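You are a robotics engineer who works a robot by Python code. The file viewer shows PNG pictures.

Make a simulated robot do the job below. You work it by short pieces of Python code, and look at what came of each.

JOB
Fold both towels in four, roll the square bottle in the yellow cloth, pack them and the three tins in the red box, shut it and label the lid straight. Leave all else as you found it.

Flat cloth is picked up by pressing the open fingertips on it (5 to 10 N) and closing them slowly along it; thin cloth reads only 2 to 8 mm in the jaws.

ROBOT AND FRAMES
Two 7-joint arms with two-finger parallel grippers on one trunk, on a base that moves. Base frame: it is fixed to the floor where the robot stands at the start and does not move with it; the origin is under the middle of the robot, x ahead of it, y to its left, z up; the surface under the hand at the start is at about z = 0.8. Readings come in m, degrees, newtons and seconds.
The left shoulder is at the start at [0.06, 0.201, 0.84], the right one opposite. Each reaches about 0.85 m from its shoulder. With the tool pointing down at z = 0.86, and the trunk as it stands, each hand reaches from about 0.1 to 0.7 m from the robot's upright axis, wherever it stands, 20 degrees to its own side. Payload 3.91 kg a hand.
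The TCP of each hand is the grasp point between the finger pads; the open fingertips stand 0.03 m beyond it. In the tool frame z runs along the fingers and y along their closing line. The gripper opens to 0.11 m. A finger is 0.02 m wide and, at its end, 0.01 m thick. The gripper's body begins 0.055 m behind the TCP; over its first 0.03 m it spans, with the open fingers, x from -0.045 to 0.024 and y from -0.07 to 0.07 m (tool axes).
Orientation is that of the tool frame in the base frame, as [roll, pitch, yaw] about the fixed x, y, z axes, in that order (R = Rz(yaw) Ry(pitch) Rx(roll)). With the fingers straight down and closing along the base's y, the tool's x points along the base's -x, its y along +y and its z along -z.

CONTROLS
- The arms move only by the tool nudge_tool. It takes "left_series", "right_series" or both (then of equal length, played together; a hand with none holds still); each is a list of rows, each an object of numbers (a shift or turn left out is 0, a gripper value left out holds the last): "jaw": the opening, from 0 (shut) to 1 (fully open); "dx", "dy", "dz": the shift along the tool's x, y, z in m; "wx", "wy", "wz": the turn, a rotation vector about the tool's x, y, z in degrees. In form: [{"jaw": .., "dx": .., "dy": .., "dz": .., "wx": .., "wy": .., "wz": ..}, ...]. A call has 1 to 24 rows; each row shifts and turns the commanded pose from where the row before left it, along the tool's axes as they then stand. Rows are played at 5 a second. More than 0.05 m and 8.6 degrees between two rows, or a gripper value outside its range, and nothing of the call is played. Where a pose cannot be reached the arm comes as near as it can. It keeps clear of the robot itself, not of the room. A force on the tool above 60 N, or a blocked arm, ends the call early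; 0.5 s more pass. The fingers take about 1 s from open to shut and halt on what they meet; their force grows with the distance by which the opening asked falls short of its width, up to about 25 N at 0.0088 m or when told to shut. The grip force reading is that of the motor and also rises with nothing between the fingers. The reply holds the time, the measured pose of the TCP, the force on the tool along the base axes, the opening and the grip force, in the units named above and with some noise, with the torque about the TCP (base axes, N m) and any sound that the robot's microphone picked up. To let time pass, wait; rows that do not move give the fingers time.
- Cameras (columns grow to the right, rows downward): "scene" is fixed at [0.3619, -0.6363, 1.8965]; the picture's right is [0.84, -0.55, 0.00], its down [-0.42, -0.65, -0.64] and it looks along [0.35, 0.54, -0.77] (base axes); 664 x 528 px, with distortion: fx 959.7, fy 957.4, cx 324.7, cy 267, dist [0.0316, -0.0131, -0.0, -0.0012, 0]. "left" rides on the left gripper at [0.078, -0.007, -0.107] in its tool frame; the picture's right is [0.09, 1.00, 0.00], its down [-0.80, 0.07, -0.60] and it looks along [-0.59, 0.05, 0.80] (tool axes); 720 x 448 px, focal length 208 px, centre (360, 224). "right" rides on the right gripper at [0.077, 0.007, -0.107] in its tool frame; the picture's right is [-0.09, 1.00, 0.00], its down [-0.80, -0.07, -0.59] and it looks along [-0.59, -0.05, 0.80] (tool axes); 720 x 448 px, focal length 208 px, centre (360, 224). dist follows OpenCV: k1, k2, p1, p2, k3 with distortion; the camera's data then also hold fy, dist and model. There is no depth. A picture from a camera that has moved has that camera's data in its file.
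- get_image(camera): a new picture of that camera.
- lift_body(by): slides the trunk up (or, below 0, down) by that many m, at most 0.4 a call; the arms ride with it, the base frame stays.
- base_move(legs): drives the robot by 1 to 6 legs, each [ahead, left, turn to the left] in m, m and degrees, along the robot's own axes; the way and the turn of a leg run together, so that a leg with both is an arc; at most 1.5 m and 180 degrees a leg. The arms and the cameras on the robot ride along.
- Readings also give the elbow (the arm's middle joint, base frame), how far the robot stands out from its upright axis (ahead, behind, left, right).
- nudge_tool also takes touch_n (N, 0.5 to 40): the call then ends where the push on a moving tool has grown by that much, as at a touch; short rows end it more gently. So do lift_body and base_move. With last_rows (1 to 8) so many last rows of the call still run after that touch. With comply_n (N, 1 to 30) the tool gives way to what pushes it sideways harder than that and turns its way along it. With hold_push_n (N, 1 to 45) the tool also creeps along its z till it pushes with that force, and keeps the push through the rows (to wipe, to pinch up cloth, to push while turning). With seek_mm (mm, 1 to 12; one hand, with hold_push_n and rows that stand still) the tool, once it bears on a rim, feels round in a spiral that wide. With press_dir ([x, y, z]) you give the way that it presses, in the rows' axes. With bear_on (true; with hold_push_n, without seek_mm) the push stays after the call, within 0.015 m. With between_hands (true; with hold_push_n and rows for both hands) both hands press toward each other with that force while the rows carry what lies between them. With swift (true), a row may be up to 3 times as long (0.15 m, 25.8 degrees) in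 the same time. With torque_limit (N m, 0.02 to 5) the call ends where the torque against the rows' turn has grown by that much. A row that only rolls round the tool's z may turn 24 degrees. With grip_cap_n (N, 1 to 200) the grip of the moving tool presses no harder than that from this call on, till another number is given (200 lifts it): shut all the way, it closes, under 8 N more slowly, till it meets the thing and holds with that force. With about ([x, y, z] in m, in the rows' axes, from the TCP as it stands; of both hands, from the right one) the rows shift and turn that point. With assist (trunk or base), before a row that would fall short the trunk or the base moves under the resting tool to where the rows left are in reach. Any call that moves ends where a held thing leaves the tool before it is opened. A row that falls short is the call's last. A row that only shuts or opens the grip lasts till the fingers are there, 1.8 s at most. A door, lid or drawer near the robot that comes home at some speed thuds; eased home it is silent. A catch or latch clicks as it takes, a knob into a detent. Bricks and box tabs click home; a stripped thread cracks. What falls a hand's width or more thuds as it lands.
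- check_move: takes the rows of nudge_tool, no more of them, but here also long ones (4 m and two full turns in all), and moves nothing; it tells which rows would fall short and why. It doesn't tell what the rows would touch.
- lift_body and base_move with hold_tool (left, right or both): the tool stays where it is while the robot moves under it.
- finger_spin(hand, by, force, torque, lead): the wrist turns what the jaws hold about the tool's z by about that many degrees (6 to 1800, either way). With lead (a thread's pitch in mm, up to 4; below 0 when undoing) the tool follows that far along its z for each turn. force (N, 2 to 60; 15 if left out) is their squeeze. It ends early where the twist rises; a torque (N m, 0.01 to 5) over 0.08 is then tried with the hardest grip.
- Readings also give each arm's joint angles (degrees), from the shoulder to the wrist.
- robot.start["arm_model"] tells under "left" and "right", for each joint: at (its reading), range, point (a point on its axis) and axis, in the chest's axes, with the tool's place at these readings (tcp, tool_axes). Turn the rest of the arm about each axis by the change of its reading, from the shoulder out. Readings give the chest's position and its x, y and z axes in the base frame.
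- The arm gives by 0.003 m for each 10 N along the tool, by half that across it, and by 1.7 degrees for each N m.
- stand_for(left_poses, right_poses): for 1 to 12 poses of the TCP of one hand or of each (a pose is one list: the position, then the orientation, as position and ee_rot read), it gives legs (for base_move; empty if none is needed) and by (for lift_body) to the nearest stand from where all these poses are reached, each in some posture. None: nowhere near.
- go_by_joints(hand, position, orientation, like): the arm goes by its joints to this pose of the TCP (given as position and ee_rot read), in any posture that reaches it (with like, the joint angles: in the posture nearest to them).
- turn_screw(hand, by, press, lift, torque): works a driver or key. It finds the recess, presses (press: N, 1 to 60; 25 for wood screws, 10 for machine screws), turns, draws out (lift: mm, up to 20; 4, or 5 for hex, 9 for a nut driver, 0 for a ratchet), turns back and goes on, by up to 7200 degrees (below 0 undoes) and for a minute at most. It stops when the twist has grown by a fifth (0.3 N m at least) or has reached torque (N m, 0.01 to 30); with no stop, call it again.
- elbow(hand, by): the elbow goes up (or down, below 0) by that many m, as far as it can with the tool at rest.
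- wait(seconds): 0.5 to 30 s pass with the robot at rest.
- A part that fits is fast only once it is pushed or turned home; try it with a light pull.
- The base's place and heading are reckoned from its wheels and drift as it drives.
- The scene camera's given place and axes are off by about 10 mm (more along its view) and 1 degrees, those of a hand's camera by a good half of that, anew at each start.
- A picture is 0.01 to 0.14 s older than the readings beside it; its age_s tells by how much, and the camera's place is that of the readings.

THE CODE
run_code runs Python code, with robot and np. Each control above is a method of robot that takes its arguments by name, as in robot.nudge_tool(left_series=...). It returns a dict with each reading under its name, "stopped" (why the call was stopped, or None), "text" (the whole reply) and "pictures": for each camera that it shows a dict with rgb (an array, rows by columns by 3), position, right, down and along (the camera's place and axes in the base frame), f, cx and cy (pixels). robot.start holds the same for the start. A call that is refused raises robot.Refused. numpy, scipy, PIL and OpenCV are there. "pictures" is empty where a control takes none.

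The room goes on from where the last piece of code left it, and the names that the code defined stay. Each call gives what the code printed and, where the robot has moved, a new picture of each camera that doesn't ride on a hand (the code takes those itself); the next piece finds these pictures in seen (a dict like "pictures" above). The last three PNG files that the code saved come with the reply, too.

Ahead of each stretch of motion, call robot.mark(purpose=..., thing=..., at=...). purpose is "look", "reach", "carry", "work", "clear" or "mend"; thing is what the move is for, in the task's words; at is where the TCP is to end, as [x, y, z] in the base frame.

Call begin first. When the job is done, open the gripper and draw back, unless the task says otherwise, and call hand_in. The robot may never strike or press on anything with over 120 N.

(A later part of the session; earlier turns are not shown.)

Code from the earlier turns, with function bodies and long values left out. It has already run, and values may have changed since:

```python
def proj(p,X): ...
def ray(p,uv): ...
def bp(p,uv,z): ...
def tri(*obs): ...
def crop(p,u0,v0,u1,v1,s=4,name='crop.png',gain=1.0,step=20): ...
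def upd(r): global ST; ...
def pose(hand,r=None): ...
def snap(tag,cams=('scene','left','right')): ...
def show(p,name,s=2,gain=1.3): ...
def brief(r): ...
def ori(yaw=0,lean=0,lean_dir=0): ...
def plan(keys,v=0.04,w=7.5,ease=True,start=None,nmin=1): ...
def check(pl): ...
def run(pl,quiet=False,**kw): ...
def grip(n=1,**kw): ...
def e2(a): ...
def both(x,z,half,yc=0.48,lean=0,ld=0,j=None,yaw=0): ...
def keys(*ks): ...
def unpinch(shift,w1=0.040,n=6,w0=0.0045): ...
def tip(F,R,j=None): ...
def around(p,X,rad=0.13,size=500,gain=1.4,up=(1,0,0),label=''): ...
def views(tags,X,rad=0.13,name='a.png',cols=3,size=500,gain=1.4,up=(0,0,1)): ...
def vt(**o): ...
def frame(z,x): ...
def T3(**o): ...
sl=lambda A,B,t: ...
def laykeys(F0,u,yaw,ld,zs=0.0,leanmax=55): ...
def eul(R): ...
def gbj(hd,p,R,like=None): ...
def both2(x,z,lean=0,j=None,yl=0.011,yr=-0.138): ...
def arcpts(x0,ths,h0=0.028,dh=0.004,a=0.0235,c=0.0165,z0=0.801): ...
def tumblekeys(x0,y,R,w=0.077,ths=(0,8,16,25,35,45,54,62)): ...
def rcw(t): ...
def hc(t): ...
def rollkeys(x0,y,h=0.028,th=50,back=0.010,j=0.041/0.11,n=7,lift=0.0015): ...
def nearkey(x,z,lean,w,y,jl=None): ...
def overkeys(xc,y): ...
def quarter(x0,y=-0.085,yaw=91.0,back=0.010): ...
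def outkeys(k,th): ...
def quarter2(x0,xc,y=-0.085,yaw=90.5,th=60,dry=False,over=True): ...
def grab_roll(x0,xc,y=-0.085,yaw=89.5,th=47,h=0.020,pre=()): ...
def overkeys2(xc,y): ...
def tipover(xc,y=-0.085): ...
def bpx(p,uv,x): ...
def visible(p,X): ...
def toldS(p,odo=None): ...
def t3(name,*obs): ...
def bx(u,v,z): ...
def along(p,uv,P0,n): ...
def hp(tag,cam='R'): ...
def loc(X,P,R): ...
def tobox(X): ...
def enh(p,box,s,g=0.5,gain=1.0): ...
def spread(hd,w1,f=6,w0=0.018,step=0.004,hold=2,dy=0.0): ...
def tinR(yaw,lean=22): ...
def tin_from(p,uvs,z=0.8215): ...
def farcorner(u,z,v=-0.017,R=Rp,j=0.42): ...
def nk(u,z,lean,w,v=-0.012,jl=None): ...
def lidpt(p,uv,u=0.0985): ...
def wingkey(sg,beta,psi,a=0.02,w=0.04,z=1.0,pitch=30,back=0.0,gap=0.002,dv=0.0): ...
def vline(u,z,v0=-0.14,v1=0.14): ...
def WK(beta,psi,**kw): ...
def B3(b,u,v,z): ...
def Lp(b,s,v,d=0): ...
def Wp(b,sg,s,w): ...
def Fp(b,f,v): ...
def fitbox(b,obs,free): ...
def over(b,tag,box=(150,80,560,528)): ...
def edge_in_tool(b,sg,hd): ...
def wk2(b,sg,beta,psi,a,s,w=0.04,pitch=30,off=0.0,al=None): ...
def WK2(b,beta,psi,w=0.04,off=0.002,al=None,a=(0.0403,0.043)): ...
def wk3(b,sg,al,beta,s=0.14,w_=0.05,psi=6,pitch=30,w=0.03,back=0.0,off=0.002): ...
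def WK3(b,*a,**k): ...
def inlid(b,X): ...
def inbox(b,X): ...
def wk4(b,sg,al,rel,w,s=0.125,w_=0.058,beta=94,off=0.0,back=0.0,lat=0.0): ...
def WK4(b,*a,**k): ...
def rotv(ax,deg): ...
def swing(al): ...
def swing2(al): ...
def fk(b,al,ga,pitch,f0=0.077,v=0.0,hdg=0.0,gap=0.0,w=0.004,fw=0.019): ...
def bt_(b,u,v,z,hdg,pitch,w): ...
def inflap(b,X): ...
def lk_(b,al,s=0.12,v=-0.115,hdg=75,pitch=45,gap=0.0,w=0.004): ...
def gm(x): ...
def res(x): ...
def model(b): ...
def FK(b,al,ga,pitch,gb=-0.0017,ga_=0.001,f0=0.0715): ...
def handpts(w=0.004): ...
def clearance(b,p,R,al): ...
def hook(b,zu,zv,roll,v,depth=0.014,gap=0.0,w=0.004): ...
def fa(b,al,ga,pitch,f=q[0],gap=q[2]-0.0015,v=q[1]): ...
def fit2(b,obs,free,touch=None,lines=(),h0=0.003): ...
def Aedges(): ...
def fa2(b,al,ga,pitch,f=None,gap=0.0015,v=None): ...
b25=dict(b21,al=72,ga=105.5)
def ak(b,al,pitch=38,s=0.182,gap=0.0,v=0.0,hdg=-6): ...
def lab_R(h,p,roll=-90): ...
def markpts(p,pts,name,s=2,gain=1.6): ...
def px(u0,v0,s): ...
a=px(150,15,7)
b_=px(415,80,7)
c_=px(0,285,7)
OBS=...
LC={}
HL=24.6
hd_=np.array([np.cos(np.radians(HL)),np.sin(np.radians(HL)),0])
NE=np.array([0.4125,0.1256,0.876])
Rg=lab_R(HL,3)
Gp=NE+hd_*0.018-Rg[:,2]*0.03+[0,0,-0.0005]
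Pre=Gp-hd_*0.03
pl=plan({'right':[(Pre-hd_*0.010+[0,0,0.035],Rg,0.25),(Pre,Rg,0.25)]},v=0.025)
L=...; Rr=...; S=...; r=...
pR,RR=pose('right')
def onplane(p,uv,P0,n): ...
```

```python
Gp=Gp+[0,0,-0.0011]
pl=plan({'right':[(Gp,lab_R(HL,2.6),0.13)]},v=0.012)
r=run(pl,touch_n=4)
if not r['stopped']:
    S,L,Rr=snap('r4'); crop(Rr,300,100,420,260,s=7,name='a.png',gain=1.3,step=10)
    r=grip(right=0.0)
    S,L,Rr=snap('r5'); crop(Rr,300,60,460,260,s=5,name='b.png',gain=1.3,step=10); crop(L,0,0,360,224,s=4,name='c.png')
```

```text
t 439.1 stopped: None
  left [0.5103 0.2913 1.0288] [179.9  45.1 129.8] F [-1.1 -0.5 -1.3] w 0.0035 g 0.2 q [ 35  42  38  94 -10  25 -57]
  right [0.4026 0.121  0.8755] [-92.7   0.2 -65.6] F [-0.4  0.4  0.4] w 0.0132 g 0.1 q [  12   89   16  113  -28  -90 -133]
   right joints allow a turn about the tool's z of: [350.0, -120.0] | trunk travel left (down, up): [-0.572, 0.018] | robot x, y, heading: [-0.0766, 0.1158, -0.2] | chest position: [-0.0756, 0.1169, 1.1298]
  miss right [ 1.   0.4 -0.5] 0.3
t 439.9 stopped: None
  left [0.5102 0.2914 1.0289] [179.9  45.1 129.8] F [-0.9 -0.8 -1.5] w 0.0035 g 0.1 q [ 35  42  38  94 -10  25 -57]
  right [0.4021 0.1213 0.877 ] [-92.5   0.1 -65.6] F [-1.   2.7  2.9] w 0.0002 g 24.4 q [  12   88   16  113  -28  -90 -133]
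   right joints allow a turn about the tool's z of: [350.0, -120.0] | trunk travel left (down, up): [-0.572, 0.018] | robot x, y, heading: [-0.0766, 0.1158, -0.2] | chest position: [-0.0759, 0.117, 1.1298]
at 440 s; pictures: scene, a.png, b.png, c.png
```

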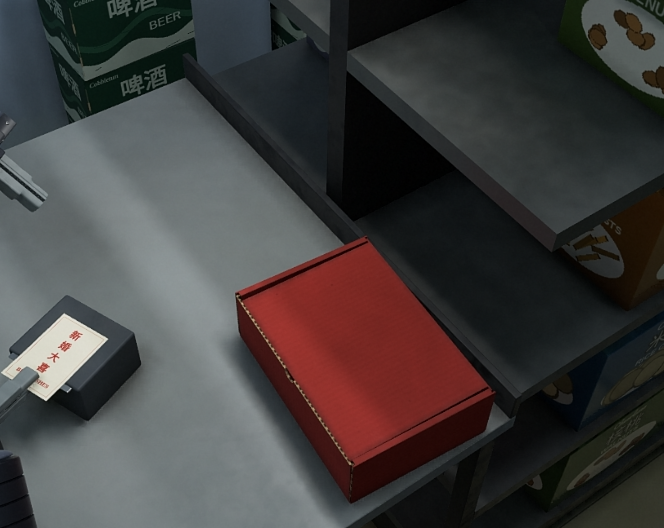

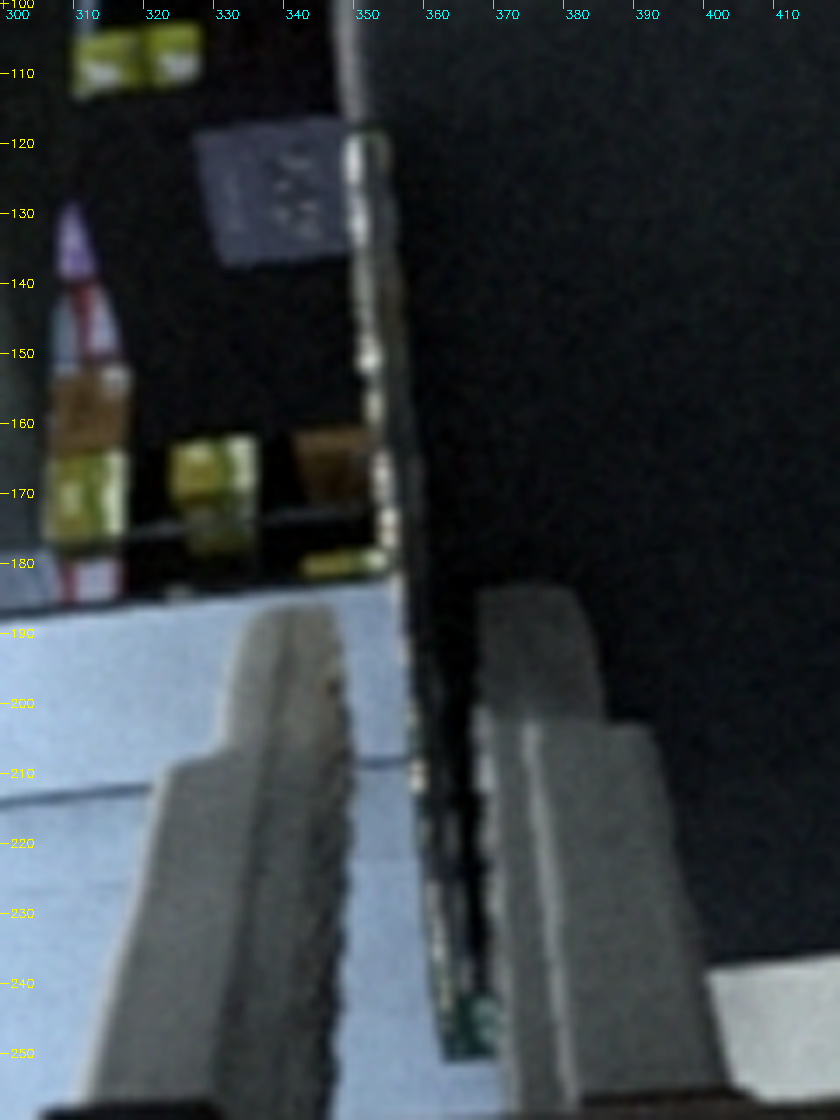

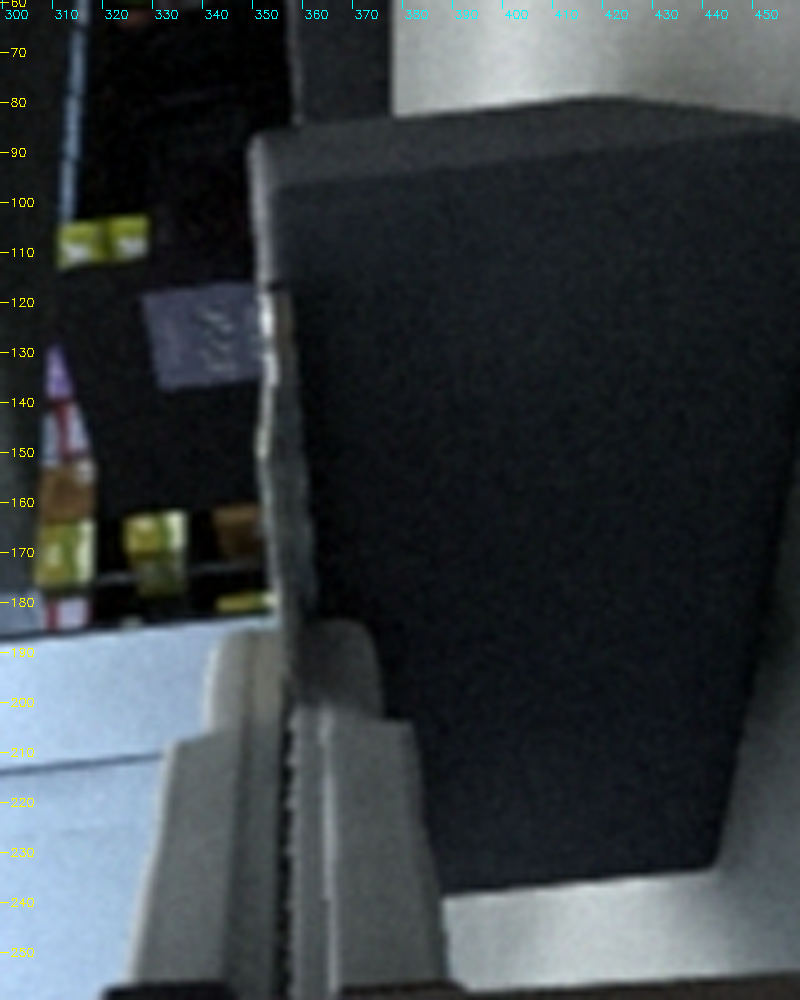

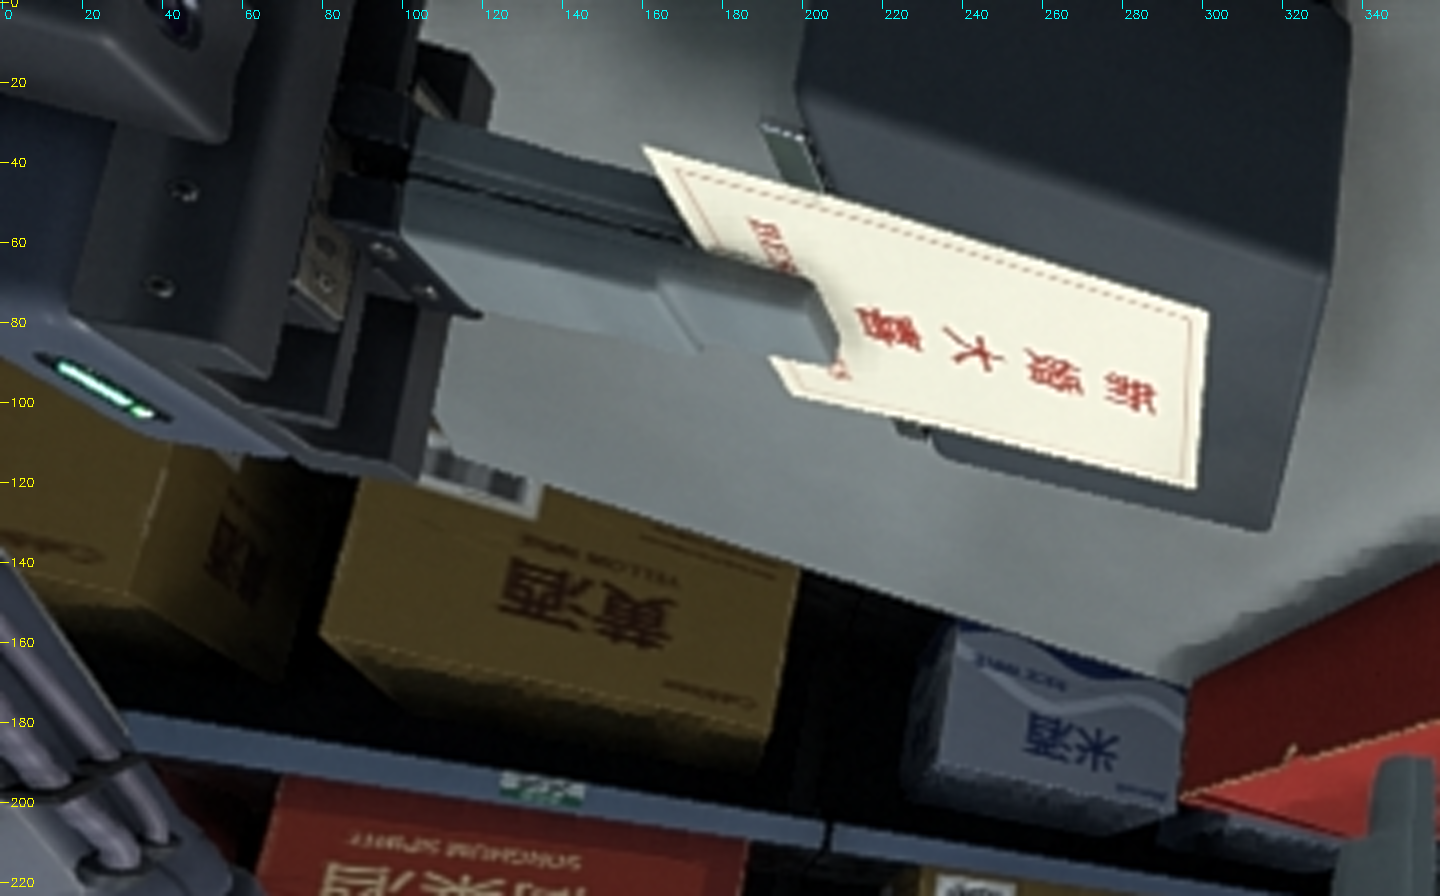

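```python
pR,RR=pose('right'); G0=(pR.copy(),RR.copy())
pl=plan({'right':[(pR-hd_*0.010+[0,0,0.008],None,None),(pR-hd_*0.018+[0,0,0.035],None,None)]},v=0.008)
r=check(pl)
if 'every row' in r['text']:
    robot.mark(purpose='work',thing='label',at=[float(x) for x in pl['right'][-1][0]])
    r=run(pl,touch_n=12)
    S,L,Rr=snap('r6'); crop(Rr,300,60,460,260,s=5,name='b.png',gain=1.3,step=10); crop(L,0,0,360,224,s=4,name='c.png')
```

```text
7 rows; check: every row is in reach
t 442.1 stopped: None
  left [0.5103 0.2913 1.0289] [179.9  45.1 129.8] F [-0.9 -0.3 -1.6] w 0.0035 g 0.1 q [ 35  42  38  94 -10  25 -57]
  right [0.3859 0.1137 0.9114] [-92.8   0.2 -65.6] F [-0.4  0.3  0.4] w 0.0002 g 24.2 q [  12   84   18  121  -26  -92 -135]
   right joints allow a turn about the tool's z of: [360.0, -130.0] | trunk travel left (down, up): [-0.572, 0.018] | robot x, y, heading: [-0.0766, 0.1158, -0.2] | chest position: [-0.0757, 0.1169, 1.1284]
  miss right [ 0.2 -0.1 -0.6] 0.3
at 442 s; pictures: scene, b.png, c.png
```

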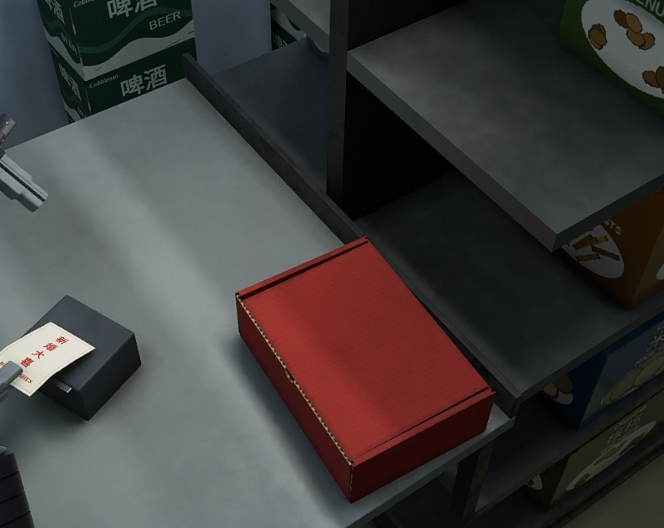

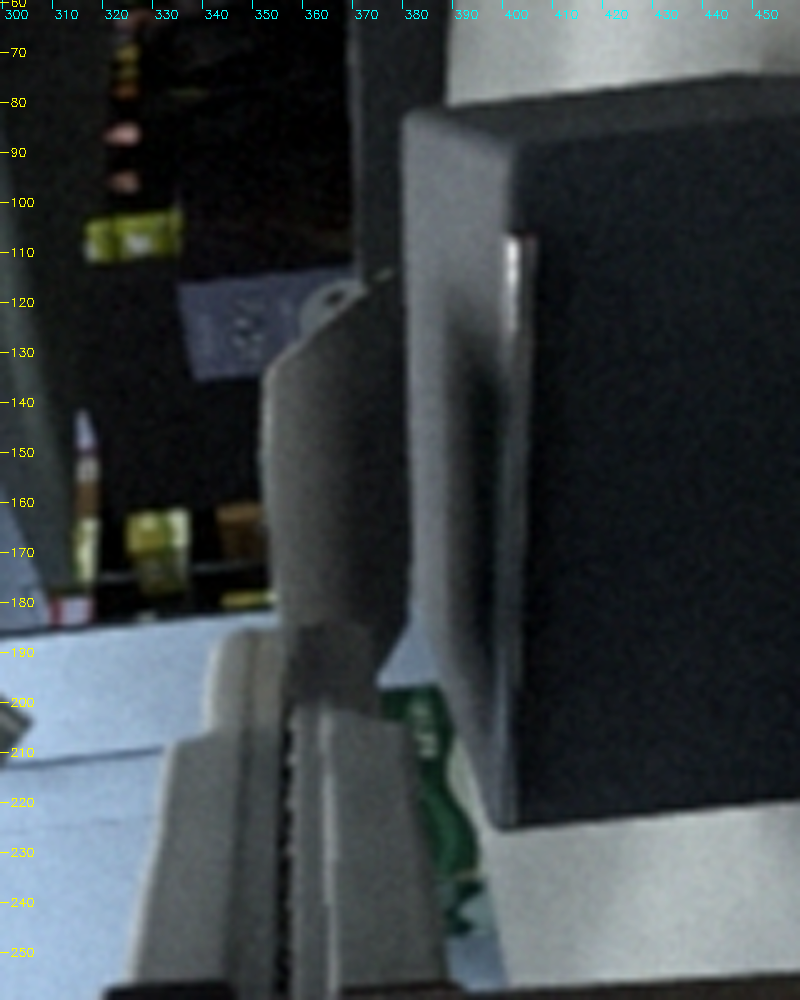

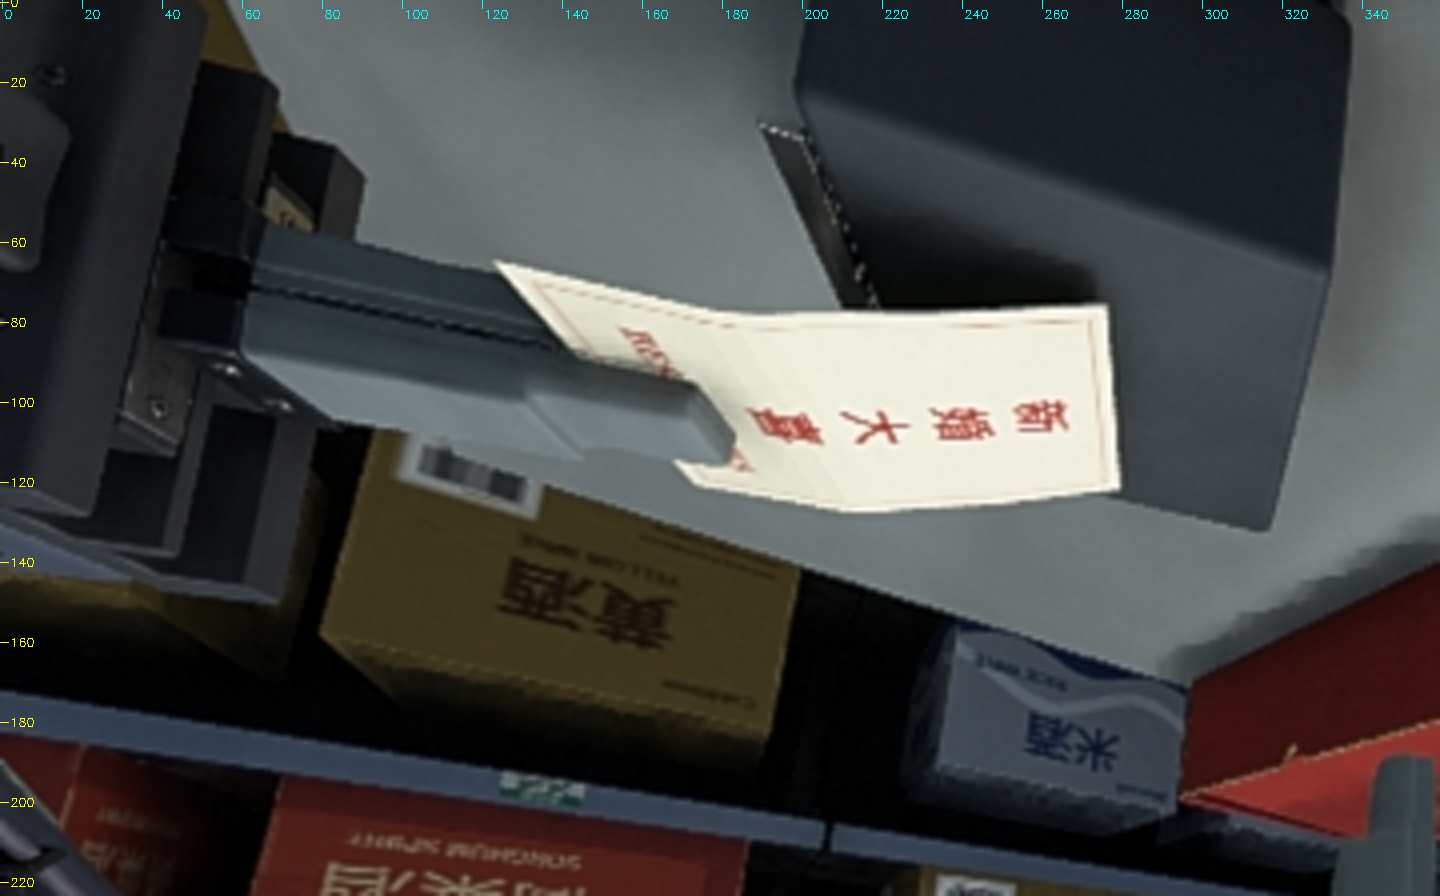

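```python
pR,RR=pose('right'); pL,RL=pose('left')
FW=0.226; sh=np.array([-FW,0,0])
Rp=lab_R(-1.7,6)
pl=plan({'right':[(pR+[0.004,-0.006,0.055],None,None),(np.array([0.715,-0.05,0.995])+sh,Rp,None)],
         'left':[(pL+[0.005,-0.02,0.0],None,None),(np.array([0.785,0.11,1.0])+sh,ori(-60,40,-60),None)]},v=0.03)
r=check(pl)
if 'every row' in r['text']:
    robot.mark(purpose='carry',thing='label',at=[0.735,-0.051,0.92])
    r=run(pl)
    S,L,Rr=snap('r7'); show(L,'a.png'); show(Rr,'b.png')
```

```text
10 rows; check: every row is in reach
t 445.2 stopped: None
  left [0.5589 0.1106 1.0001] [179.9  39.9 120. ] F [-1.1 -0.2 -1.1] w 0.0035 g 0.1 q [  4  57  25  75 -17  30 -44]
  right [ 0.4883 -0.0505  0.9948] [-95.9   0.2 -91.9] F [-0.1  0.4  0.6] w 0.0002 g 24.4 q [  24   61   28  120   -4  -81 -134]
   left joints allow a turn about the tool's z of: [150.0, -260.0] | right joints allow a turn about the tool's z of: [360.0, -160.0] | trunk travel left (down, up): [-0.572, 0.018] | robot x, y, heading: [-0.0766, 0.1158, -0.2] | chest position: [-0.0753, 0.116, 1.1284]
  miss right [-0.7 -0.5 -0.2] 0.3
  miss left [-0.1  0.6  0.1] 0.1
at 445 s; pictures: scene, a.png, b.png
```

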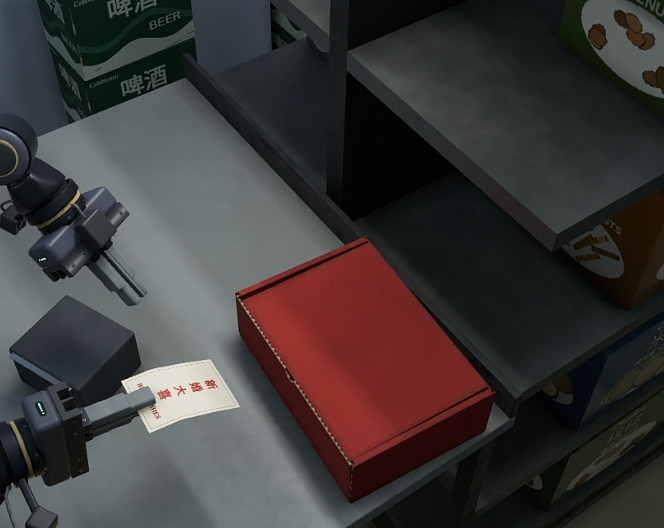

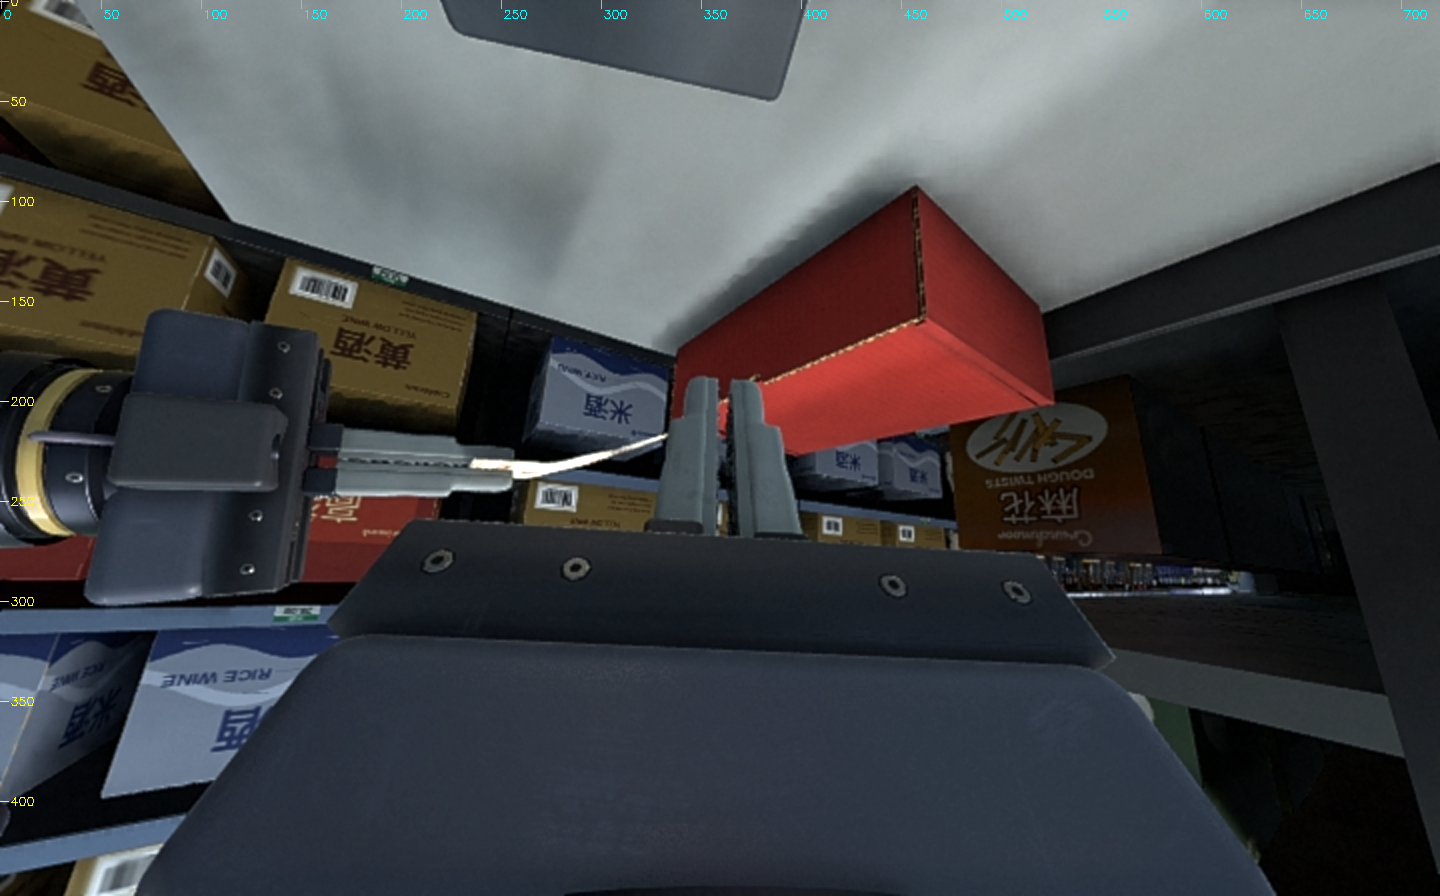

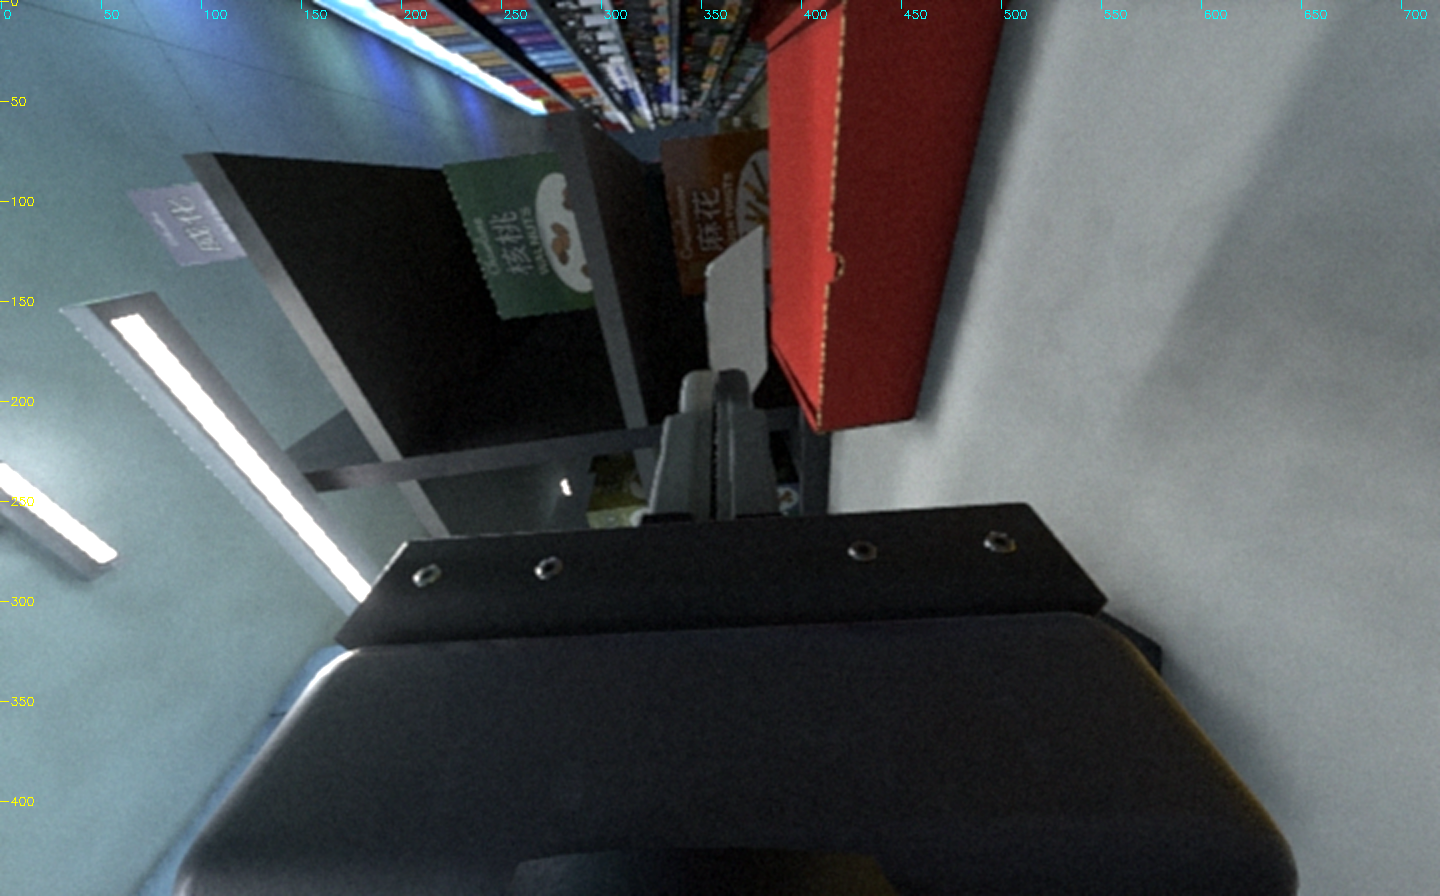

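```python
r=upd(robot.base_move(legs=[[FW,0,0]])); brief(r)
S,L,Rr=snap('r8'); show(L,'a.png'); show(Rr,'b.png'); crop(S,220,220,510,510,s=4,name='c.png',gain=1.3,step=10);
```

```text
t 447.3 stopped: None
  left [0.7865 0.109  0.9995] [-180.    39.9  119.9] F [-0.9 -0.4 -1.6] w 0.0035 g 0.1 q [  4  57  25  75 -17  30 -44]
  right [ 0.7153 -0.0514  0.9944] [-95.9   0.2 -92. ] F [0.  0.4 0.5] w 0.0002 g 24.4 q [  24   61   28  120   -4  -81 -134]
   trunk travel left (down, up): [-0.573, 0.017] | robot x, y, heading: [0.1465, 0.1139, 0.1] | chest position: [0.1522, 0.1159, 1.1284]
at 447 s; pictures: scene, a.png, b.png, c.png
```

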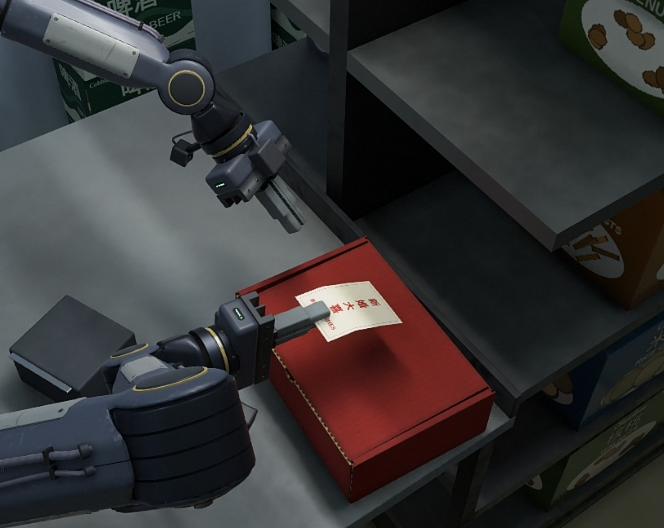

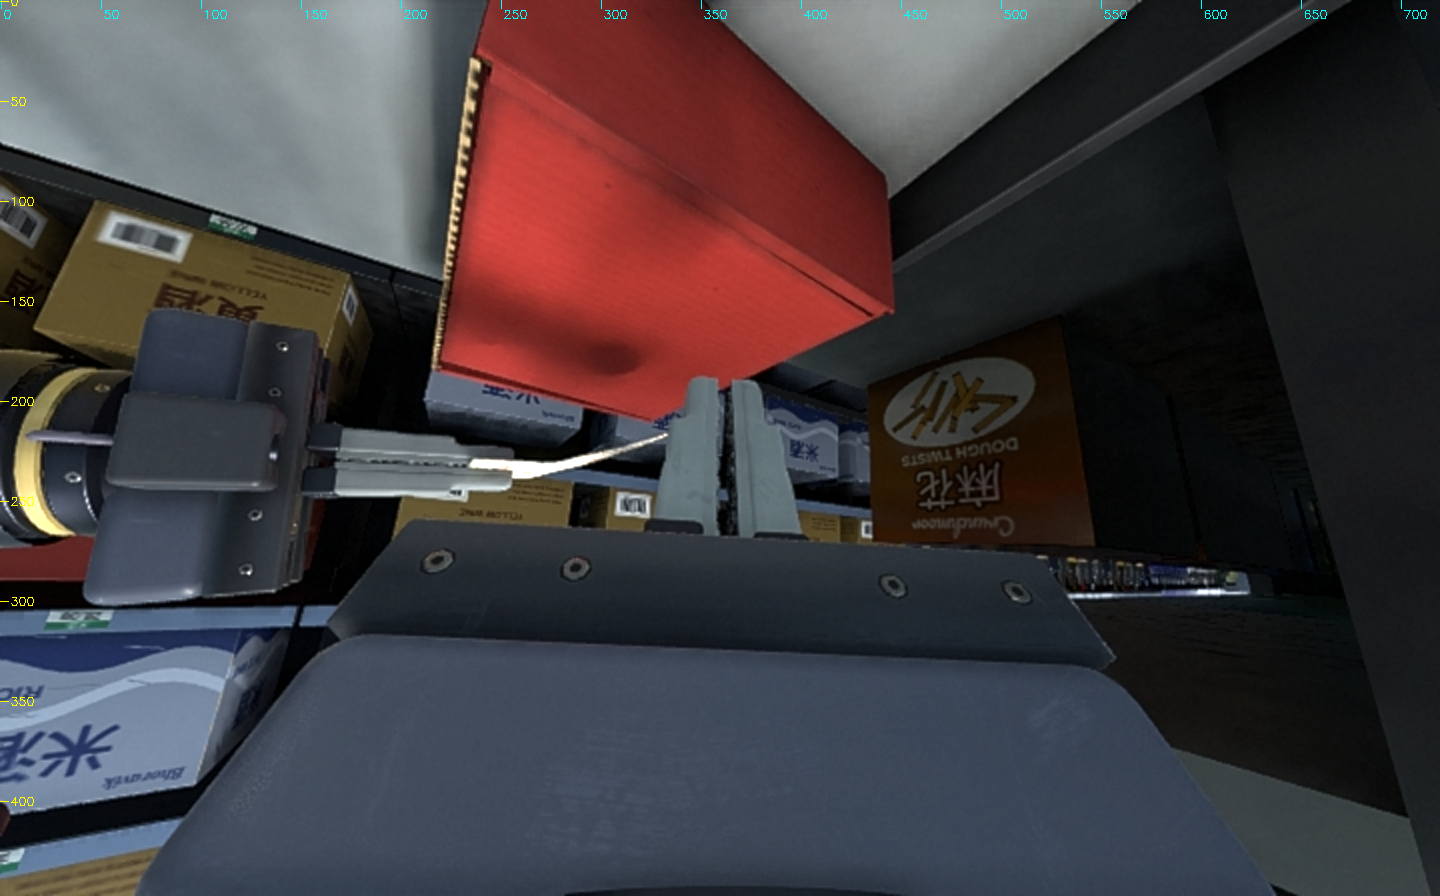

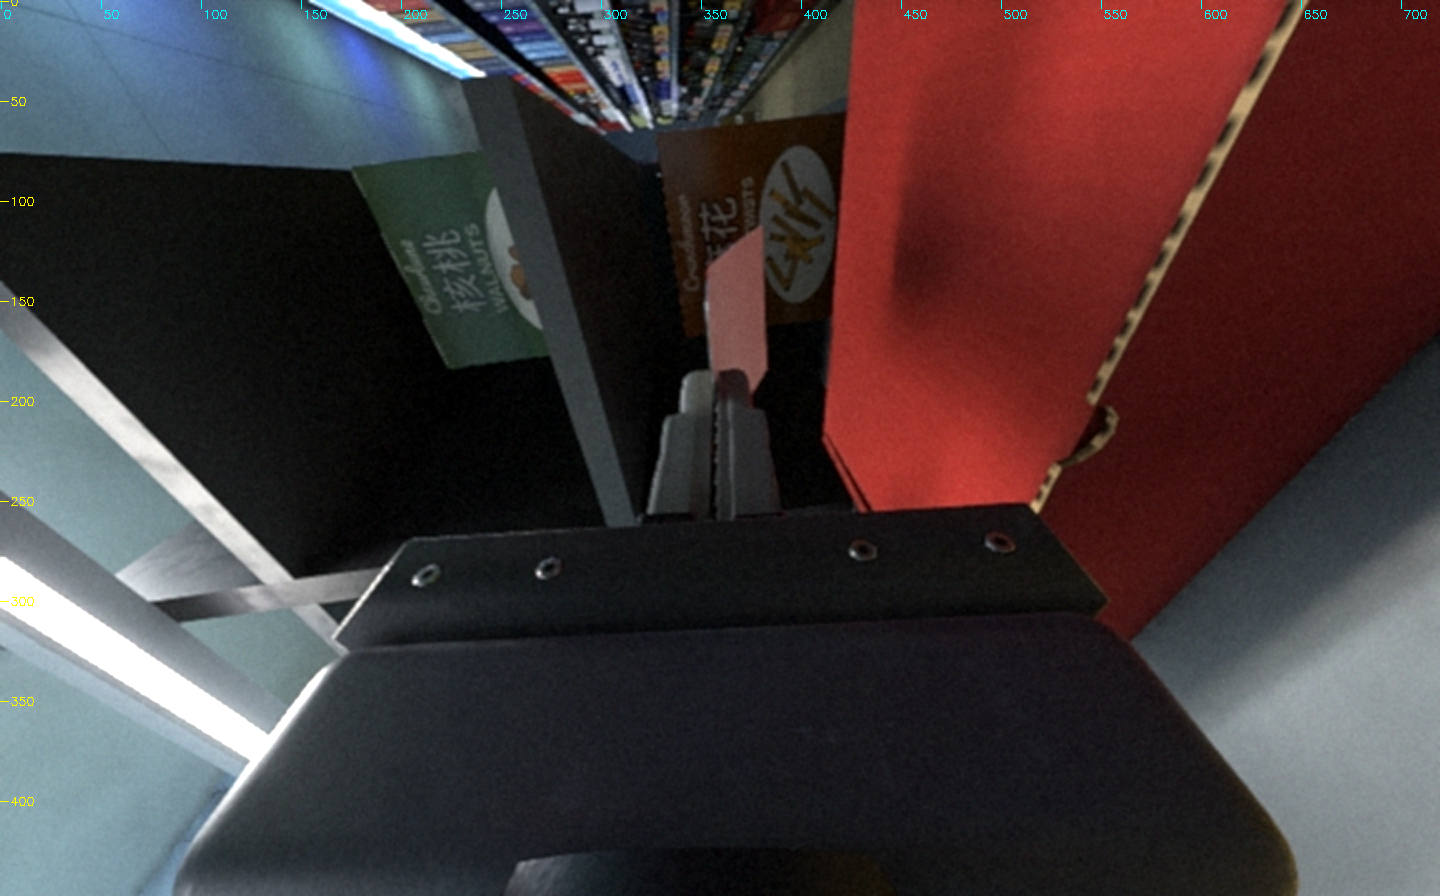

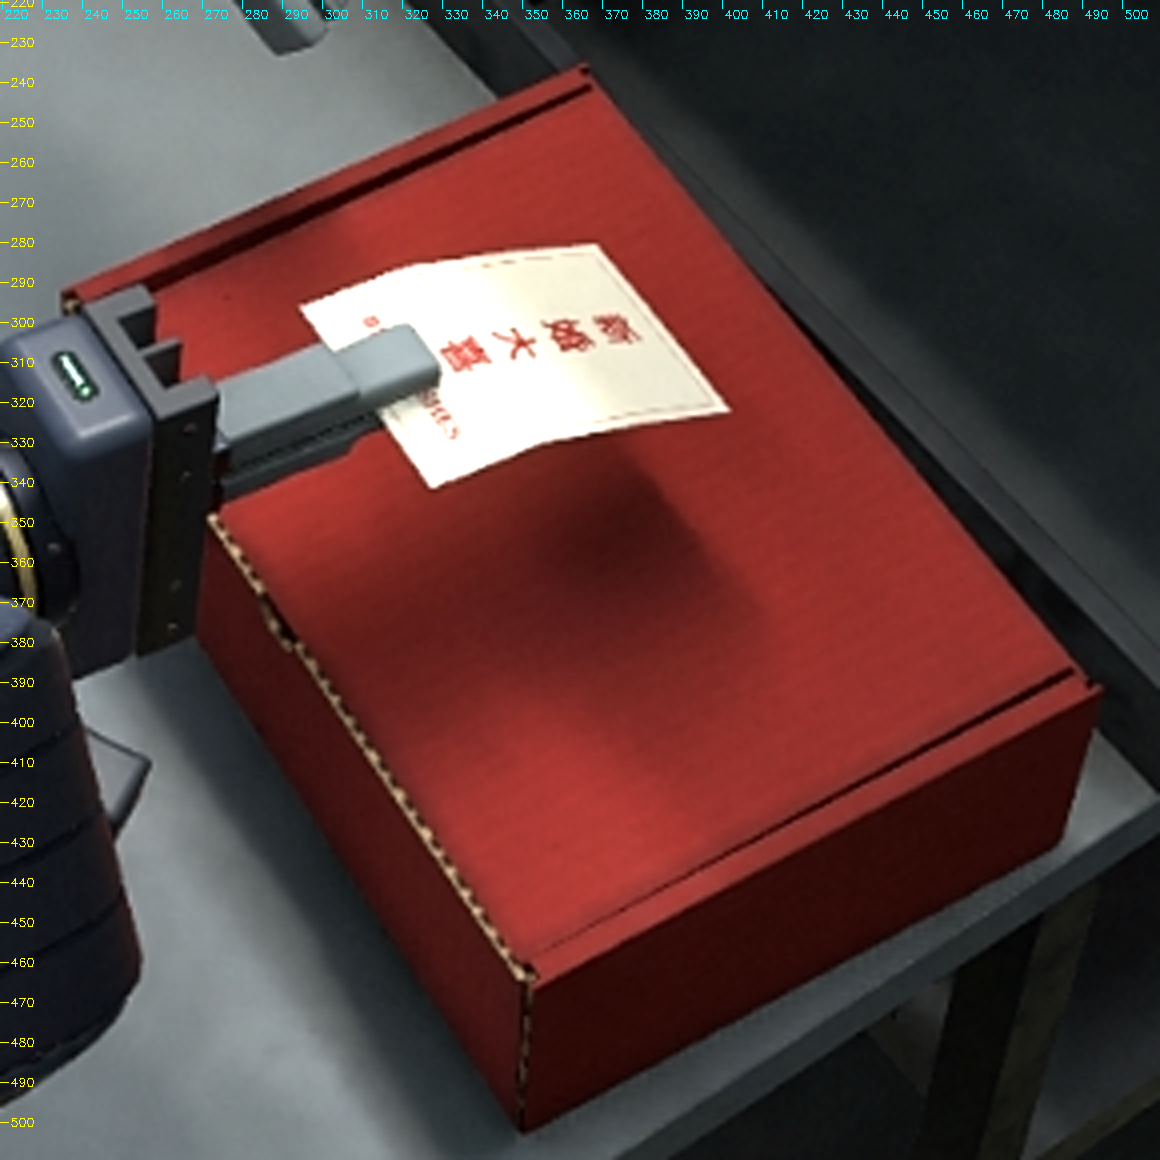

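```python
c_=px(220,220,4)
Sx=toldS(S)
pR,RR=pose('right')
nl,nr,fl,fr=c_(298,305),c_(433,490),c_(599,243),c_(732,411)
zN=pR[2]-0.011*np.sin(np.radians(6)); 
# far edge height from the right camera
fR=(380.5,112.5); 
X,e=tri((Sx,fr),(Rr,fR)); print('FR',X.round(4),e); zF=X[2]
def hdg(a,b): d=b-a; return np.degrees(np.arctan2(d[1],d[0]))
A={k:bp(Sx,uv,z) for k,uv,z in(('NL',nl,zN),('NR',nr,zN),('FL',fl,zF),('FR',fr,zF))}
for k in A: print(k,A[k].round(4))
print('near edge',hdg(A['NR'],A['NL'])-90,np.linalg.norm(A['NR']-A['NL']),'far',hdg(A['FR'],A['FL'])-90,np.linalg.norm(A['FR']-A['FL']))
BX={k:bp(Sx,uv,0.894) for k,uv in(('FL',c_(61,292)),('FR',c_(527,987)),('BL',c_(586,62)),('BR',c_(1104,688)))}
for k in BX: print(k,BX[k].round(4))
print('box front',hdg(BX['FR'],BX['FL'])-90,'back',hdg(BX['BR'],BX['BL'])-90,'left',hdg(BX['FL'],BX['BL']),'right',hdg(BX['FR'],BX['BR']),'centre',np.mean(list(BX.values()),0))
print('near mid',(A['NL']+A['NR'])/2,'expected',pR+RR[:,2]*0.011)
crop(L,205,10,465,230,s=5,name='a.png',step=10);
for k in('FL','FR','BL','BR'): print(k,proj(L,B3(b25,{'F':-1,'B':1}[k[0]]*0.1029,{'L':1,'R':-1}[k[1]]*0.147,0.894)).round(1))
```

```text
FR [ 0.8283 -0.0954  0.9582] [array([-0.9, -1.5]), array([ 1. , -2.4])]
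NL [ 0.7238 -0.0162  0.9933]
NR [ 0.7209 -0.0949  0.9933]
FL [ 0.8312 -0.0217  0.9582]
FR [ 0.8278 -0.0979  0.9582]
near edge -2.1219819495257184 0.0787006872696754 far -2.5412585355001625 0.07625881689441152
FL [0.7005 0.0984 0.894 ]
FR [ 0.6877 -0.1986  0.894 ]
BL [0.9065 0.0904 0.894 ]
BR [ 0.8943 -0.2087  0.894 ]
box front -2.4659221200395223 back -2.3362299720774473 left -2.2089523107224744 right -2.800390662955329 centre [ 0.7972 -0.0546  0.894 ]
near mid [ 0.7224 -0.0556  0.9933] expected [ 0.7262 -0.0518  0.9933]
FL [231.6  21.6]
FR [216.8 185.6]
BL [446.2 154.5]
BR [326.7 211.3]
at 447 s; pictures: a.png
```

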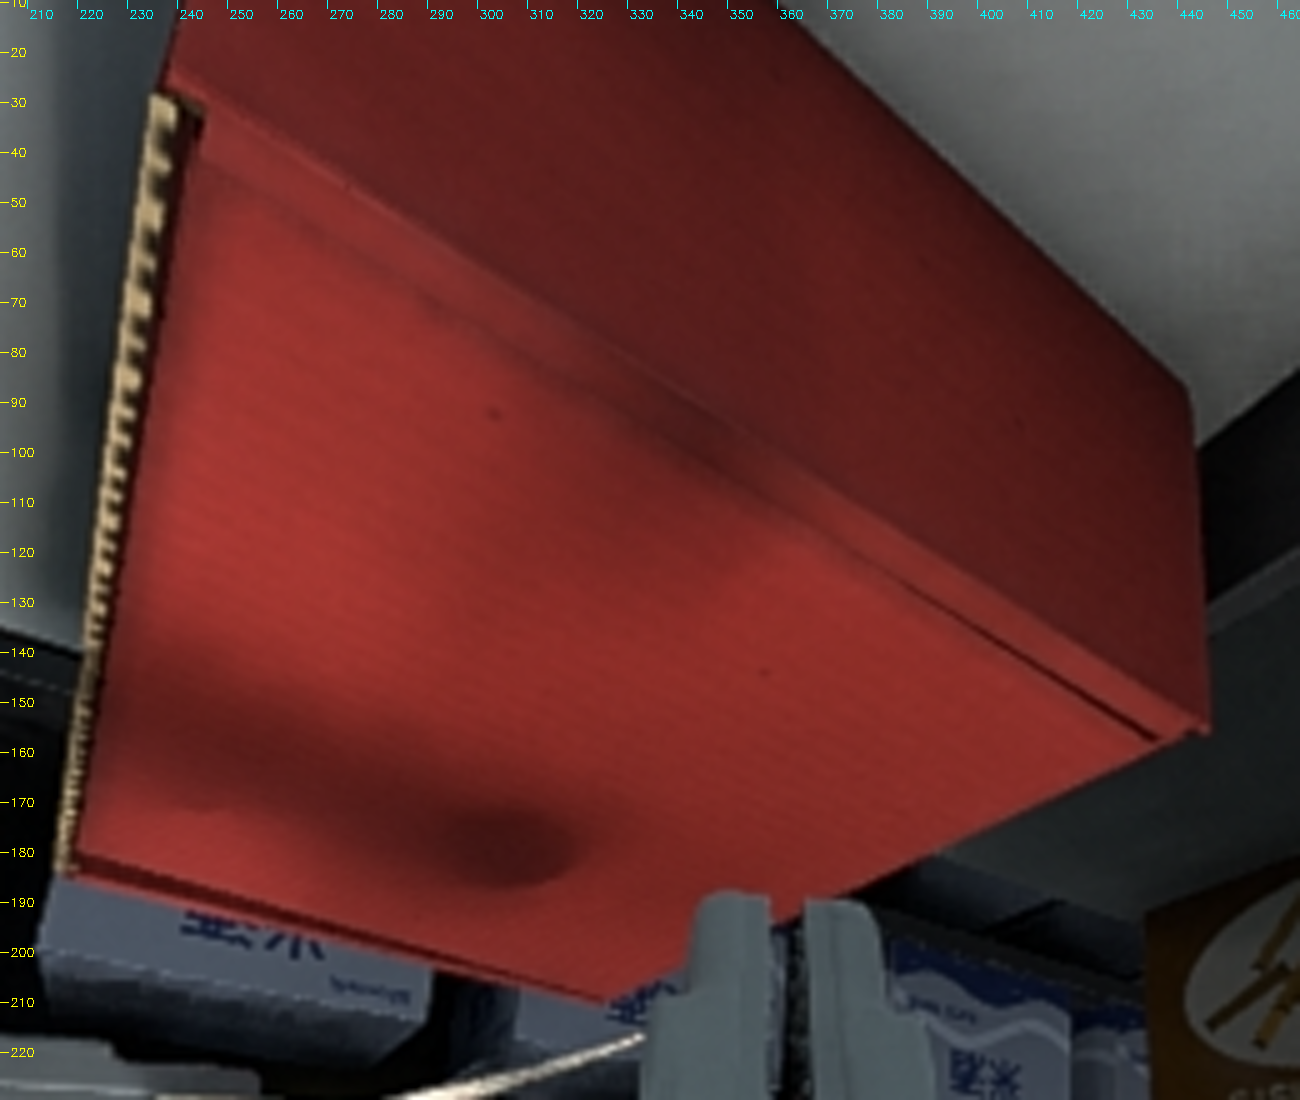

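```python
b26=dict(b25,x=0.8007,y=-0.0518,yaw=-2.0,al=91.6,ga=90)
def lidz(u): return 0.896-(0.1014-u)*np.tan(np.radians(1.8))
UF=0.0565; LM_=0.080; TH=0.015
def rk(main,pitch,gap=0.0,jaw=0.0,v=0.0):
    m=np.radians(main); H=B3(b26,UF-LM_*np.cos(m),v,lidz(UF)+gap+LM_*np.sin(m)); R=lab_R(b26['yaw'],pitch)
    return (H-R[:,2]*(TH+0.03),R,jaw)
def lk2(u,v,gap,hdg=-70,pitch=42,w=0.0035):
    h=b26['yaw']+hdg; R=ori(h,90-pitch,h)
    return tip(B3(b26,u,v,lidz(u)+gap)-R[:,0]*0.0095,R,w/0.11)
def hcloud(p,R):
    out=[]
    for (x0,x1,y0,y1,z0,z1) in [(-0.01,0.01,-0.018,0.018,-0.055,0.03),(-0.032,0.026,-0.072,0.072,-0.13,-0.055),(-0.05,-0.03,-0.022,0.022,-0.125,-0.058),(-0.04,0.04,-0.04,0.04,-0.22,-0.13),(0.06,0.10,-0.025,0.025,-0.135,-0.095)]:
        g=np.stack(np.meshgrid(*[np.linspace(a,b,max(2,int((b-a)/0.006)+1)) for a,b in((x0,x1),(y0,y1),(z0,z1))]),-1).reshape(-1,3); out.append(g)
    return np.vstack(out)@R.T+p
from scipy.spatial import cKDTree
def hgap(a,b): return cKDTree(hcloud(*a[:2])).query(hcloud(*b[:2]))[0].min()
for rp in (38,45):
  for hdg_,pt in((-60,45),(-70,42),(-70,35),(-78,38)):
    for u,v in((0.03,0.0),(0.038,0.012)):
        a=rk(-1.4,rp); l=lk2(u,v,0,hdg_,pt); wr=l[0]-l[1][:,2]*0.205
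        cl=hcloud(*l[:2]); body=cl[(cl-l[0])@l[1][:,2]<-0.05]
        print(rp,hdg_,pt,u,v,'gap',round(hgap(a,l),3),'reach',np.linalg.norm(wr-[0.214,0.315,1.128]).round(3),'lowest body',body[:,2].min().round(3),'xmax',cl[:,0].max().round(3))
```

```text
38 -60 45 0.03 0.0 gap 0.001 reach 0.591 lowest body 0.918 xmax 0.88
38 -60 45 0.038 0.012 gap 0.002 reach 0.594 lowest body 0.918 xmax 0.888
38 -70 42 0.03 0.0 gap 0.004 reach 0.606 lowest body 0.91 xmax 0.888
38 -70 42 0.038 0.012 gap 0.016 reach 0.61 lowest body 0.91 xmax 0.897
38 -70 35 0.03 0.0 gap 0.012 reach 0.597 lowest body 0.891 xmax 0.885
38 -70 35 0.038 0.012 gap 0.024 reach 0.602 lowest body 0.892 xmax 0.893
38 -78 38 0.03 0.0 gap 0.019 reach 0.621 lowest body 0.899 xmax 0.894
38 -78 38 0.038 0.012 gap 0.031 reach 0.626 lowest body 0.9 xmax 0.903
45 -60 45 0.03 0.0 gap 0.0 reach 0.591 lowest body 0.918 xmax 0.88
45 -60 45 0.038 0.012 gap 0.002 reach 0.594 lowest body 0.918 xmax 0.888
45 -70 42 0.03 0.0 gap 0.002 reach 0.606 lowest body 0.91 xmax 0.888
45 -70 42 0.038 0.012 gap 0.01 reach 0.61 lowest body 0.91 xmax 0.897
45 -70 35 0.03 0.0 gap 0.008 reach 0.597 lowest body 0.891 xmax 0.885
45 -70 35 0.038 0.012 gap 0.019 reach 0.602 lowest body 0.892 xmax 0.893
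45 -78 38 0.03 0.0 gap 0.013 reach 0.621 lowest body 0.899 xmax 0.894
45 -78 38 0.038 0.012 gap 0.025 reach 0.626 lowest body 0.9 xmax 0.903
at 447 s; pictures: none, as the robot has not moved
```

```python
kA=rk(25,8,0.005); kL=lk2(0.04,0.075,0.035,-75,42)
print(kA[0],kL[0])
pl=plan({'right':[kA],'left':[kL]},v=0.02)
full=plan({'right':[kA,rk(13,23),rk(1,38),rk(1,38)],'left':[kL,kL,lk2(0.04,0.03,0.02,-75,42),lk2(0.04,0.012,-0.002,-75,42)]},v=0.02)
r=check(full)
if 'every row' in r['text']:
    robot.mark(purpose='carry',thing='label',at=[float(x) for x in rk(1,38)[0]])
    r=run(pl)
    S,L,Rr=snap('r9'); show(L,'a.png'); crop(Rr,300,60,480,260,s=5,name='b.png',gain=1.3,step=10); crop(S,220,220,510,510,s=4,name='c.png',gain=1.0,step=10);
```

```text
[ 0.7402 -0.0497  0.9397] [0.8397 0.0373 0.9562]
12 rows; check: every row is in reach
t 449.0 stopped: None
  left [0.8394 0.0368 0.956 ] [179.7  48.  102.7] F [-0.7  0.1 -1.5] w 0.0035 g 0.0 q [  2  81  39  42 -16  48 -69]
  right [ 0.7396 -0.05    0.9399] [-98.    0.  -92.1] F [-0.2  0.1  0.4] w 0.0002 g 24.4 q [  24   68   24  112   -6  -78 -133]
   left joints allow a turn about the tool's z of: [110.0, -260.0] | right joints allow a turn about the tool's z of: [360.0, -150.0] | trunk travel left (down, up): [-0.573, 0.017] | robot x, y, heading: [0.1464, 0.1139, 0.1] | chest position: [0.1519, 0.1157, 1.1277]
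  miss right [-0.6 -0.3  0.2] 0.1
  miss left [-0.3 -0.5 -0.2] 0.2
at 449 s; pictures: scene, a.png, b.png, c.png
```

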